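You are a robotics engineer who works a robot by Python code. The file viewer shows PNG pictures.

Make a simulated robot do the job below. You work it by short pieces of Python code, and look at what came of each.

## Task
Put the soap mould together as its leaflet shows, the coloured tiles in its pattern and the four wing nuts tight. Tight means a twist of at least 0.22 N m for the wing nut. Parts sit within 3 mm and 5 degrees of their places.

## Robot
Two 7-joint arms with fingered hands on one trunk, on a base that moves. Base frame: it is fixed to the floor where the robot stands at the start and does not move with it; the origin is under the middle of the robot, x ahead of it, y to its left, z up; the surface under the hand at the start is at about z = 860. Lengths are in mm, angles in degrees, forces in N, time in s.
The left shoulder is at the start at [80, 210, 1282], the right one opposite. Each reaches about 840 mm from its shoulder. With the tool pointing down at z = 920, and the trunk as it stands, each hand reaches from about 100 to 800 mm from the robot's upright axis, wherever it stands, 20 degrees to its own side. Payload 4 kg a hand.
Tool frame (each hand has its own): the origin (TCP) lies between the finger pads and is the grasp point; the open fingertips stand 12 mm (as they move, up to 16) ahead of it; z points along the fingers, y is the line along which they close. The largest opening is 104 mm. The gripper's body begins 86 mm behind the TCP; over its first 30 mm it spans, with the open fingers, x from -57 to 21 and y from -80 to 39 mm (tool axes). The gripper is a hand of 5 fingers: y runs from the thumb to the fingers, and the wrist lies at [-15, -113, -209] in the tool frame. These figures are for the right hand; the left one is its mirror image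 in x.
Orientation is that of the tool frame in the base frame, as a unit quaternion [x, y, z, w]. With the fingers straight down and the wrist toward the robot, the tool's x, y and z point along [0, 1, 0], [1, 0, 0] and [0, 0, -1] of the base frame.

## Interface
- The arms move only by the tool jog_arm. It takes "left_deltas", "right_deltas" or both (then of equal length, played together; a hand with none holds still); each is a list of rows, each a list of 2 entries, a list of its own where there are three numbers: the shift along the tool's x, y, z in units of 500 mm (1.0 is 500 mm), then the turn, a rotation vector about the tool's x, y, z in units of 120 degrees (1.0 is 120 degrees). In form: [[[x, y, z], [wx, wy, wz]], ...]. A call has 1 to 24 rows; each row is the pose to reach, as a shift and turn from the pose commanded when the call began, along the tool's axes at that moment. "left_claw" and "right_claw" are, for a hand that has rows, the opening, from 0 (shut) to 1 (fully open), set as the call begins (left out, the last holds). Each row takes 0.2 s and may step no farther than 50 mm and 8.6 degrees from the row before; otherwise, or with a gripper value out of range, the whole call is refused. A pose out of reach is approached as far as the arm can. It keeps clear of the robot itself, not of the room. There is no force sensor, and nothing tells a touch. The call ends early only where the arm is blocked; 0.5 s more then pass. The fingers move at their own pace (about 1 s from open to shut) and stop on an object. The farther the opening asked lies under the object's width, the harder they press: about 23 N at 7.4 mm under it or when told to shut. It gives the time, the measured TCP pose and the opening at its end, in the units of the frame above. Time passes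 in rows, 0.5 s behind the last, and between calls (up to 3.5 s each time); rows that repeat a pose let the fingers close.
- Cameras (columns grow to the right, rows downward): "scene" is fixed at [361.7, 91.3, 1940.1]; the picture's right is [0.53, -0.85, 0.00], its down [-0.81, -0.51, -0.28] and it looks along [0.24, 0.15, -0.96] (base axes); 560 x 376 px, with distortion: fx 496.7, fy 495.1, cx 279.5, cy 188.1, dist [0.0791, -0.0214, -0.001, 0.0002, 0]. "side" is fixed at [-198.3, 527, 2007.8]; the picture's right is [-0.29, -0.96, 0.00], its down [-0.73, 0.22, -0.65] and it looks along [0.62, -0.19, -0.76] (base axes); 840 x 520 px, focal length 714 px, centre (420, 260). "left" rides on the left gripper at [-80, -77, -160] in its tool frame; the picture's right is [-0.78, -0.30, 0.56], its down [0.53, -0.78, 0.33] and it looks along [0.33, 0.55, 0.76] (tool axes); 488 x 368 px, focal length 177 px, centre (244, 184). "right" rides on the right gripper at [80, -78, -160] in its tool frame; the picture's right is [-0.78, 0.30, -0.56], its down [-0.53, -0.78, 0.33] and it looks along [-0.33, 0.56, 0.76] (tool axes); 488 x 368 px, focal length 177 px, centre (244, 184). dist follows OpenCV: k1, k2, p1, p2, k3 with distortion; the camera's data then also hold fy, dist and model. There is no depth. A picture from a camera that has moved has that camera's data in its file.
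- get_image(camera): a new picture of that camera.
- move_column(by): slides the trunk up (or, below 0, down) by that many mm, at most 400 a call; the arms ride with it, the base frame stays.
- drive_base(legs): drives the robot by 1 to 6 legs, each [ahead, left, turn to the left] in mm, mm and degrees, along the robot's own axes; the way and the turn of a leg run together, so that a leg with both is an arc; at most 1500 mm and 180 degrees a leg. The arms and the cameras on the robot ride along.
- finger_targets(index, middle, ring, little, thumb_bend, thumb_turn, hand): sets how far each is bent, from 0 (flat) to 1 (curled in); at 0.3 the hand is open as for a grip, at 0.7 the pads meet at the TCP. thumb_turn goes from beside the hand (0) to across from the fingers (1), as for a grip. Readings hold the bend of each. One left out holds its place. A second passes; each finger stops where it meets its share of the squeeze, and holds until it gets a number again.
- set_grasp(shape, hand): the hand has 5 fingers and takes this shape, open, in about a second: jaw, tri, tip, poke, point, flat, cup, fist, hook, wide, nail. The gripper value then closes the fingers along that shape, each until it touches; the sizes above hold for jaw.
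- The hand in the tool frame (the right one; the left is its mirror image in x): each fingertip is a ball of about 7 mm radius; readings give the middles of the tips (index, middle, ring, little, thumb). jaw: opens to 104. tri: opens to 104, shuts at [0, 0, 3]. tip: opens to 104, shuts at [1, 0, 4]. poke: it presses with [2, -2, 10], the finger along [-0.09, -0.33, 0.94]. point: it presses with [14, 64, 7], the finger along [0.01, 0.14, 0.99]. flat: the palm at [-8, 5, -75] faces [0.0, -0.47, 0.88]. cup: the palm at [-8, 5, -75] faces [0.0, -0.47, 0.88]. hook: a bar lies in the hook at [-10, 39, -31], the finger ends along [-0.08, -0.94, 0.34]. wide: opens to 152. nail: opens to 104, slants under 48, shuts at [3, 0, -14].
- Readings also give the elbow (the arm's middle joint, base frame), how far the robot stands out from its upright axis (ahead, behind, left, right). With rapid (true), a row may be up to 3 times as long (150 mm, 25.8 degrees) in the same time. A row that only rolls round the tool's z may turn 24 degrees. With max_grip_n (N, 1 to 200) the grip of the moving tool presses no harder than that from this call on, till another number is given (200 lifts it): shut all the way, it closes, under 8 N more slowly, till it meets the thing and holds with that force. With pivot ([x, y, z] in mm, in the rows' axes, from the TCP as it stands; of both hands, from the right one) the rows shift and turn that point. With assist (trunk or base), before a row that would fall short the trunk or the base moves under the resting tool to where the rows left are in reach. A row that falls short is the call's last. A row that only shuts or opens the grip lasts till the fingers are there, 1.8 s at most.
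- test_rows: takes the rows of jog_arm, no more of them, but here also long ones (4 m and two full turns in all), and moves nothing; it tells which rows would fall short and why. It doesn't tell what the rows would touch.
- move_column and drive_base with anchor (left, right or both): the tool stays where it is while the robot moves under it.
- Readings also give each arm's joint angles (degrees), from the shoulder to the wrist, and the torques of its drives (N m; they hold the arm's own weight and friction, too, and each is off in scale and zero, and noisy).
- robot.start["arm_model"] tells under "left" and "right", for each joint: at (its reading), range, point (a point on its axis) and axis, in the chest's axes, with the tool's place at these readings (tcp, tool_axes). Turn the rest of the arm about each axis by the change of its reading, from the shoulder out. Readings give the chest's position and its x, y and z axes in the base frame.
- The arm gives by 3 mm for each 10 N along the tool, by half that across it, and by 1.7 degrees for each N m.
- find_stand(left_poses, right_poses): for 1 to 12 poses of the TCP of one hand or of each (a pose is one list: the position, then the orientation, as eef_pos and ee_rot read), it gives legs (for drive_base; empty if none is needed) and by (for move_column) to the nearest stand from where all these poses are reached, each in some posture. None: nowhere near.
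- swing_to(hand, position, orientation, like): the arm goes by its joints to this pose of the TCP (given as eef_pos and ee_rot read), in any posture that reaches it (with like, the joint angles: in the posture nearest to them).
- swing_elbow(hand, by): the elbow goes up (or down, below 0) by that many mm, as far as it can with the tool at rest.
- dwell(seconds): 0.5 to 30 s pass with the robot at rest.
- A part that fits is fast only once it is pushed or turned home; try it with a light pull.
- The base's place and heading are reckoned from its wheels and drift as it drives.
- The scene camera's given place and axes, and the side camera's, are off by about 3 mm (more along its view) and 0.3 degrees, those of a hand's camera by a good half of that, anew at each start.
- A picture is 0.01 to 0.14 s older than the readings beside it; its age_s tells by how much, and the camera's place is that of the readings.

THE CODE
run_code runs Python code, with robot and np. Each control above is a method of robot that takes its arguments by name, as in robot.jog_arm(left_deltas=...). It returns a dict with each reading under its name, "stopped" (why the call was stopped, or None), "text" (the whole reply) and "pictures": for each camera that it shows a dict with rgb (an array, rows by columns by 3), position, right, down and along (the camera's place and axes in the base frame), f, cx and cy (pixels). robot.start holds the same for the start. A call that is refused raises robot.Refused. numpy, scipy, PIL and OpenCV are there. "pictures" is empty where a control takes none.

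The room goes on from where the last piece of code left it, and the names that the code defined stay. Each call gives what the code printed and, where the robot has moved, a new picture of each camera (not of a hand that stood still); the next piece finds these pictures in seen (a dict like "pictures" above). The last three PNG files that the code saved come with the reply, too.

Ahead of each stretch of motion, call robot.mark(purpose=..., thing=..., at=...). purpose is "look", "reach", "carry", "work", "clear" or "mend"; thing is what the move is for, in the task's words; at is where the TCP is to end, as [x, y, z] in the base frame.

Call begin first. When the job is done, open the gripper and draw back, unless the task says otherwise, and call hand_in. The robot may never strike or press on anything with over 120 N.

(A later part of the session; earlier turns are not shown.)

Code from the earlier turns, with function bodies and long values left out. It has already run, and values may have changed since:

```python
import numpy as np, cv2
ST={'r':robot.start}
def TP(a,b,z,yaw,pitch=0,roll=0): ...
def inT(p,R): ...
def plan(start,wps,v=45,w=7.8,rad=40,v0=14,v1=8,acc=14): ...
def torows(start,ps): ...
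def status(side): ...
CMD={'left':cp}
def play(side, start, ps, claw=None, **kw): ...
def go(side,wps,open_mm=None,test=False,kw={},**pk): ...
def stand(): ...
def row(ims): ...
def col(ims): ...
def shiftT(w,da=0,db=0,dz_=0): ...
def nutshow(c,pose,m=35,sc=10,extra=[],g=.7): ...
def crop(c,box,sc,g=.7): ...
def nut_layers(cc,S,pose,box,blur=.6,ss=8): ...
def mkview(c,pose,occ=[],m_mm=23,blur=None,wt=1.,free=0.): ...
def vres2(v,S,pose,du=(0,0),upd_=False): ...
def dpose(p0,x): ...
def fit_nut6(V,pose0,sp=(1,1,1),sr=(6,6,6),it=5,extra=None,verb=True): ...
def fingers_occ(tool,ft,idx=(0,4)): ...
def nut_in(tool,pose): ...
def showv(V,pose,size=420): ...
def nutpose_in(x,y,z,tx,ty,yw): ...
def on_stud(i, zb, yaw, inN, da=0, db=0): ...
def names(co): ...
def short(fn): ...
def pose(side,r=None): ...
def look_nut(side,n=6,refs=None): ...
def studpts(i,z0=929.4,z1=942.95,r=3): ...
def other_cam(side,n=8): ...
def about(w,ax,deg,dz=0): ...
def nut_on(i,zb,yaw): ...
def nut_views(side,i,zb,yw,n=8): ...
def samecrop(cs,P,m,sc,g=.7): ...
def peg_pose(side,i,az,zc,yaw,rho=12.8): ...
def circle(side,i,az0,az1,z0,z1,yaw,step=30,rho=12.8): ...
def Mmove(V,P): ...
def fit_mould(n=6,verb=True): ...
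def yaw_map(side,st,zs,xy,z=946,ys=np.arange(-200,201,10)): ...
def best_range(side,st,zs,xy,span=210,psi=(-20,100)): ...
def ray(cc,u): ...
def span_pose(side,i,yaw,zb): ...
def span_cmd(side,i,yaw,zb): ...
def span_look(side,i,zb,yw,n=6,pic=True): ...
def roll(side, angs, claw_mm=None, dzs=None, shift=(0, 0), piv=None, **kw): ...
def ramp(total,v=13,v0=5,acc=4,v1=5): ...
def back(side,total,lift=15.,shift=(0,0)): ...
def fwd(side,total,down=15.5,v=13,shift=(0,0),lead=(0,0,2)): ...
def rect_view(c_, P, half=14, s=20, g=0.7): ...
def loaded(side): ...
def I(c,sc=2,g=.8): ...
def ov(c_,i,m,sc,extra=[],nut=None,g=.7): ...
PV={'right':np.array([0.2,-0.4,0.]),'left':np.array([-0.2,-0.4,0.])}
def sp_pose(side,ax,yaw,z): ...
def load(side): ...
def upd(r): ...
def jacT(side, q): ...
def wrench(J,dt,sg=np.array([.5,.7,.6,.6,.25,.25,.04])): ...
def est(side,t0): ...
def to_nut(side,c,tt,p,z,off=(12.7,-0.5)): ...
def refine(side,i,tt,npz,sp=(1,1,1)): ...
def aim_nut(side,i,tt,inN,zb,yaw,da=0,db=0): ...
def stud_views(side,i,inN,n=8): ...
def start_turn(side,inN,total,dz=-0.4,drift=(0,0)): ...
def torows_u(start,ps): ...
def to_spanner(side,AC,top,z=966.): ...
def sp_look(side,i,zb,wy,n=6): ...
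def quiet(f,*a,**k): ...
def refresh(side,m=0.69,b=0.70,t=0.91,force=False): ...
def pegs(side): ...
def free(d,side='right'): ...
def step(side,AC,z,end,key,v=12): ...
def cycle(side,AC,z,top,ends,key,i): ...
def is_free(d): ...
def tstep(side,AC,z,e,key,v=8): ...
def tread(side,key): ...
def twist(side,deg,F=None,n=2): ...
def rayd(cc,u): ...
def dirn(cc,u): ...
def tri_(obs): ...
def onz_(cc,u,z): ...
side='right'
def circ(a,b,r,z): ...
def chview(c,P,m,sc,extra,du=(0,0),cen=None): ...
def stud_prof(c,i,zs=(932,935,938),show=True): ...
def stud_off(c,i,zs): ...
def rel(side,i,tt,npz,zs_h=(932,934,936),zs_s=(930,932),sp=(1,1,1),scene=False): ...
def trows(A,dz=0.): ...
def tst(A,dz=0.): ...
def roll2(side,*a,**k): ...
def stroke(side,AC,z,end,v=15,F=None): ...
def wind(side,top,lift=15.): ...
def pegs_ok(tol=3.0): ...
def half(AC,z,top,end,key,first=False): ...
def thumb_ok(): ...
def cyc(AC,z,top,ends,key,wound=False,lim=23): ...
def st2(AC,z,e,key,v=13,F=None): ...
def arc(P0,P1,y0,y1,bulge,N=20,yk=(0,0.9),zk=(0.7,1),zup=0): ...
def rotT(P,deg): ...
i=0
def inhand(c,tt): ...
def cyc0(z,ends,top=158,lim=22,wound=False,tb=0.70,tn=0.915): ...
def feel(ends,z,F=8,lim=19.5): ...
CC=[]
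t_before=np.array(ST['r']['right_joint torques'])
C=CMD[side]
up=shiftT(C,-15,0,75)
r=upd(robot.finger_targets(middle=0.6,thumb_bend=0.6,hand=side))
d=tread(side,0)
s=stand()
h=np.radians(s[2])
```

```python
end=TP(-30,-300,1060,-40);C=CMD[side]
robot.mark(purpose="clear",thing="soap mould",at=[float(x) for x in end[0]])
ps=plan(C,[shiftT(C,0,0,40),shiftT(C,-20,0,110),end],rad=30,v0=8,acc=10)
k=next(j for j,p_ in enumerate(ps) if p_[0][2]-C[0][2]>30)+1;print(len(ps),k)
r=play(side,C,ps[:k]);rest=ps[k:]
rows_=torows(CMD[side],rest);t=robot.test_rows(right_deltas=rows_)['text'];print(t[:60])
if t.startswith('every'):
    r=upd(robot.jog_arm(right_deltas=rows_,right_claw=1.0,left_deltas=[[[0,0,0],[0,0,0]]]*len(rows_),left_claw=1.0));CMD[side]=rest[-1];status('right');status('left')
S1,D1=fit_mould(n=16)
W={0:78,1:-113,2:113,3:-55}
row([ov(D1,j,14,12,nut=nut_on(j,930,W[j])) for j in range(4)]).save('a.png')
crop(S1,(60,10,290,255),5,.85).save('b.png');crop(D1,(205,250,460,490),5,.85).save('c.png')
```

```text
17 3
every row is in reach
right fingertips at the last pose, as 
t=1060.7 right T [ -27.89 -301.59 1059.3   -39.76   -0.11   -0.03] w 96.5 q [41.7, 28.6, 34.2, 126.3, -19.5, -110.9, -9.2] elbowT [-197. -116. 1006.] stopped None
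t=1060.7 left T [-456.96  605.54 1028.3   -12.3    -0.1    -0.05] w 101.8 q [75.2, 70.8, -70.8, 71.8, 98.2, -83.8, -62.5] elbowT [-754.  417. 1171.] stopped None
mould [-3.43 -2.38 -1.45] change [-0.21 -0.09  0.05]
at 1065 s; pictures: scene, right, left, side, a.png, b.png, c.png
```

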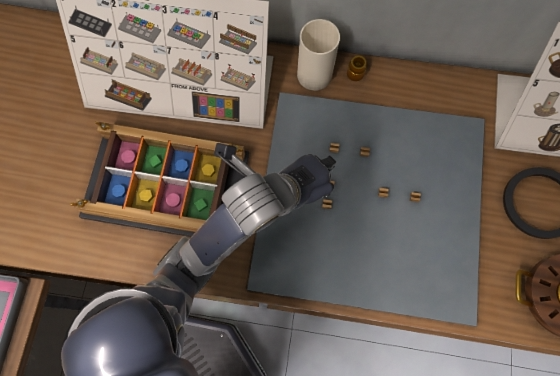

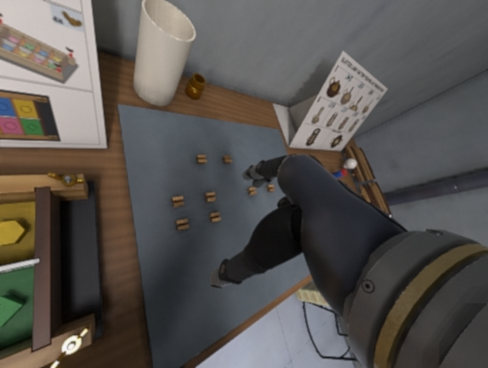

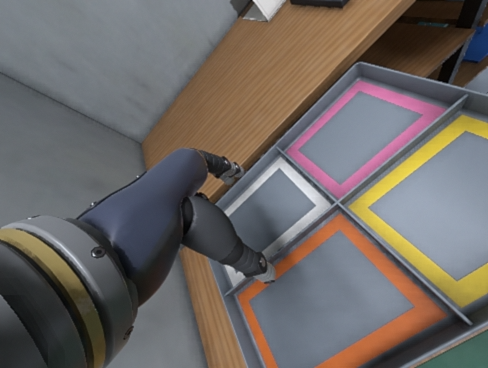

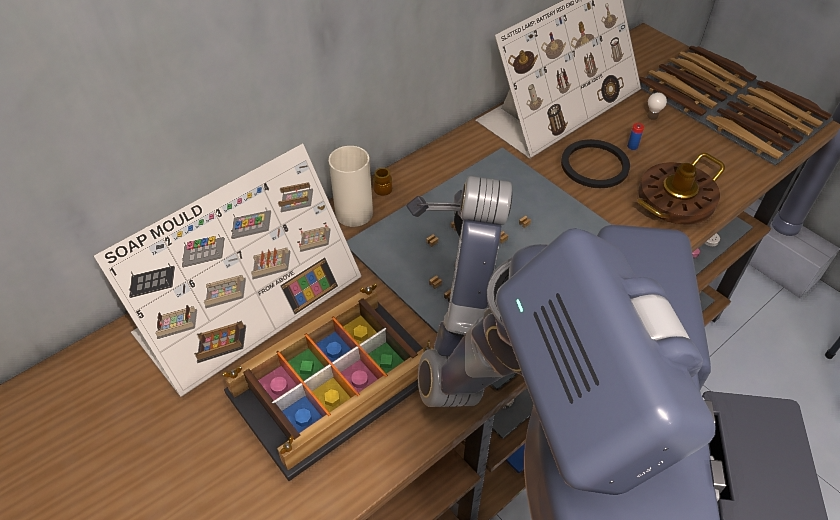

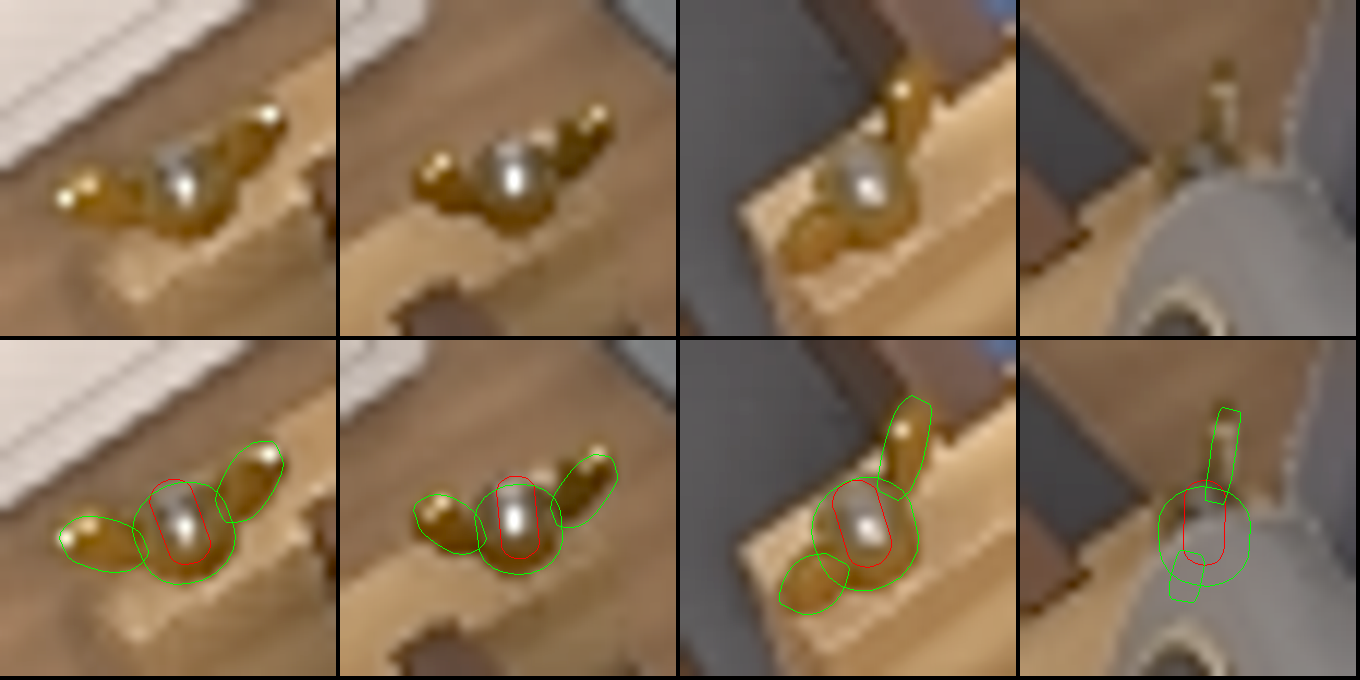

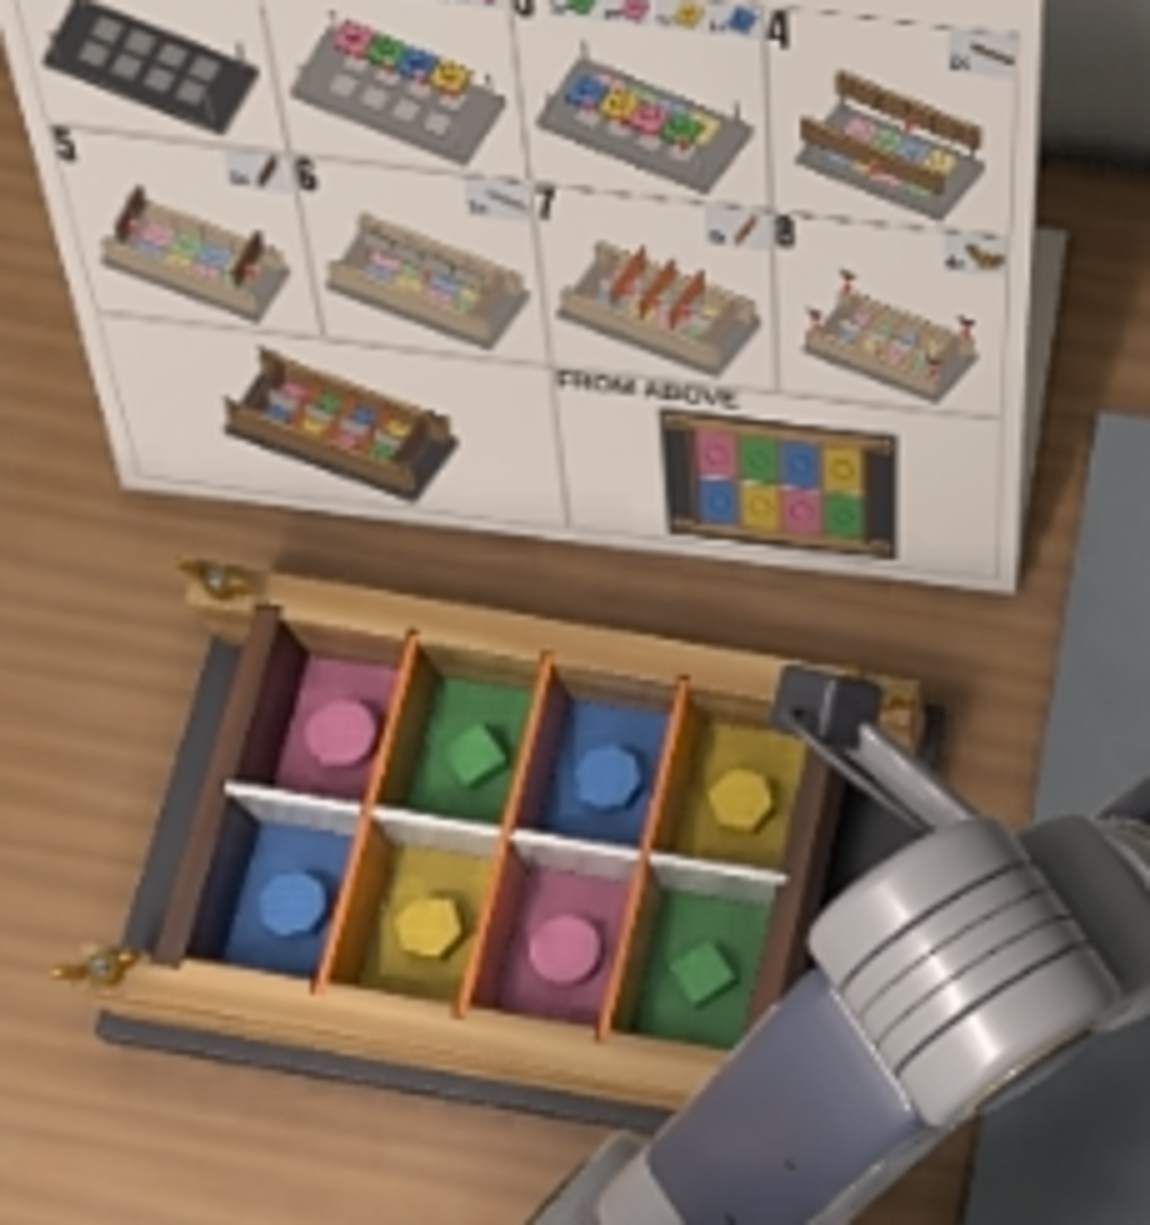

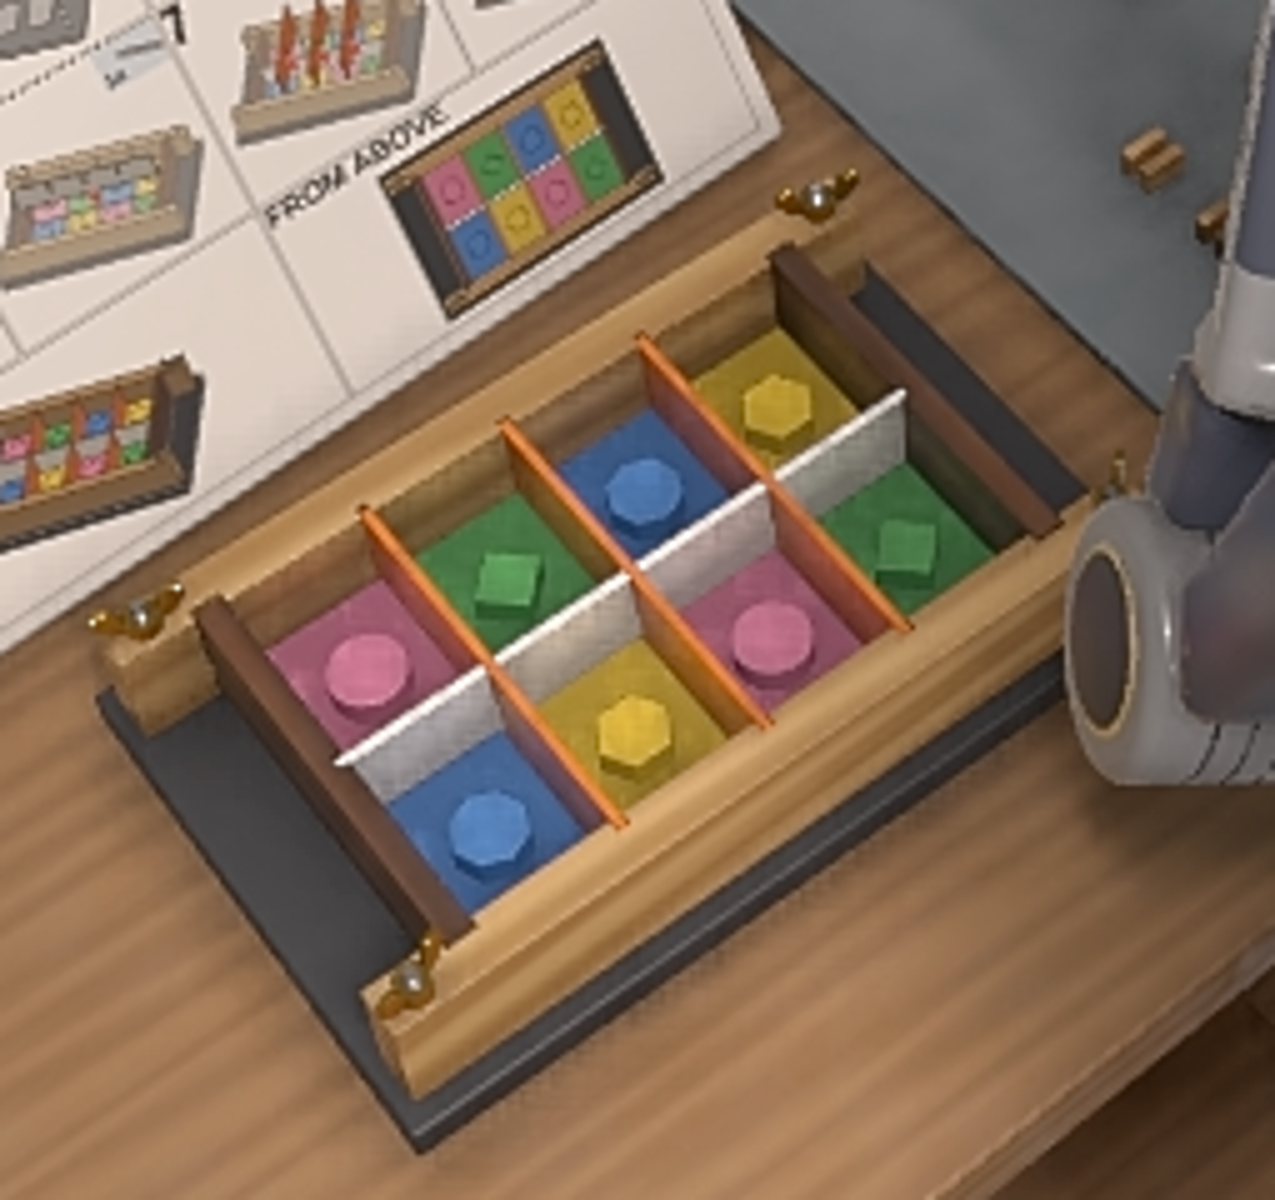

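Request:
hand_in()

```text
Handed in.
```

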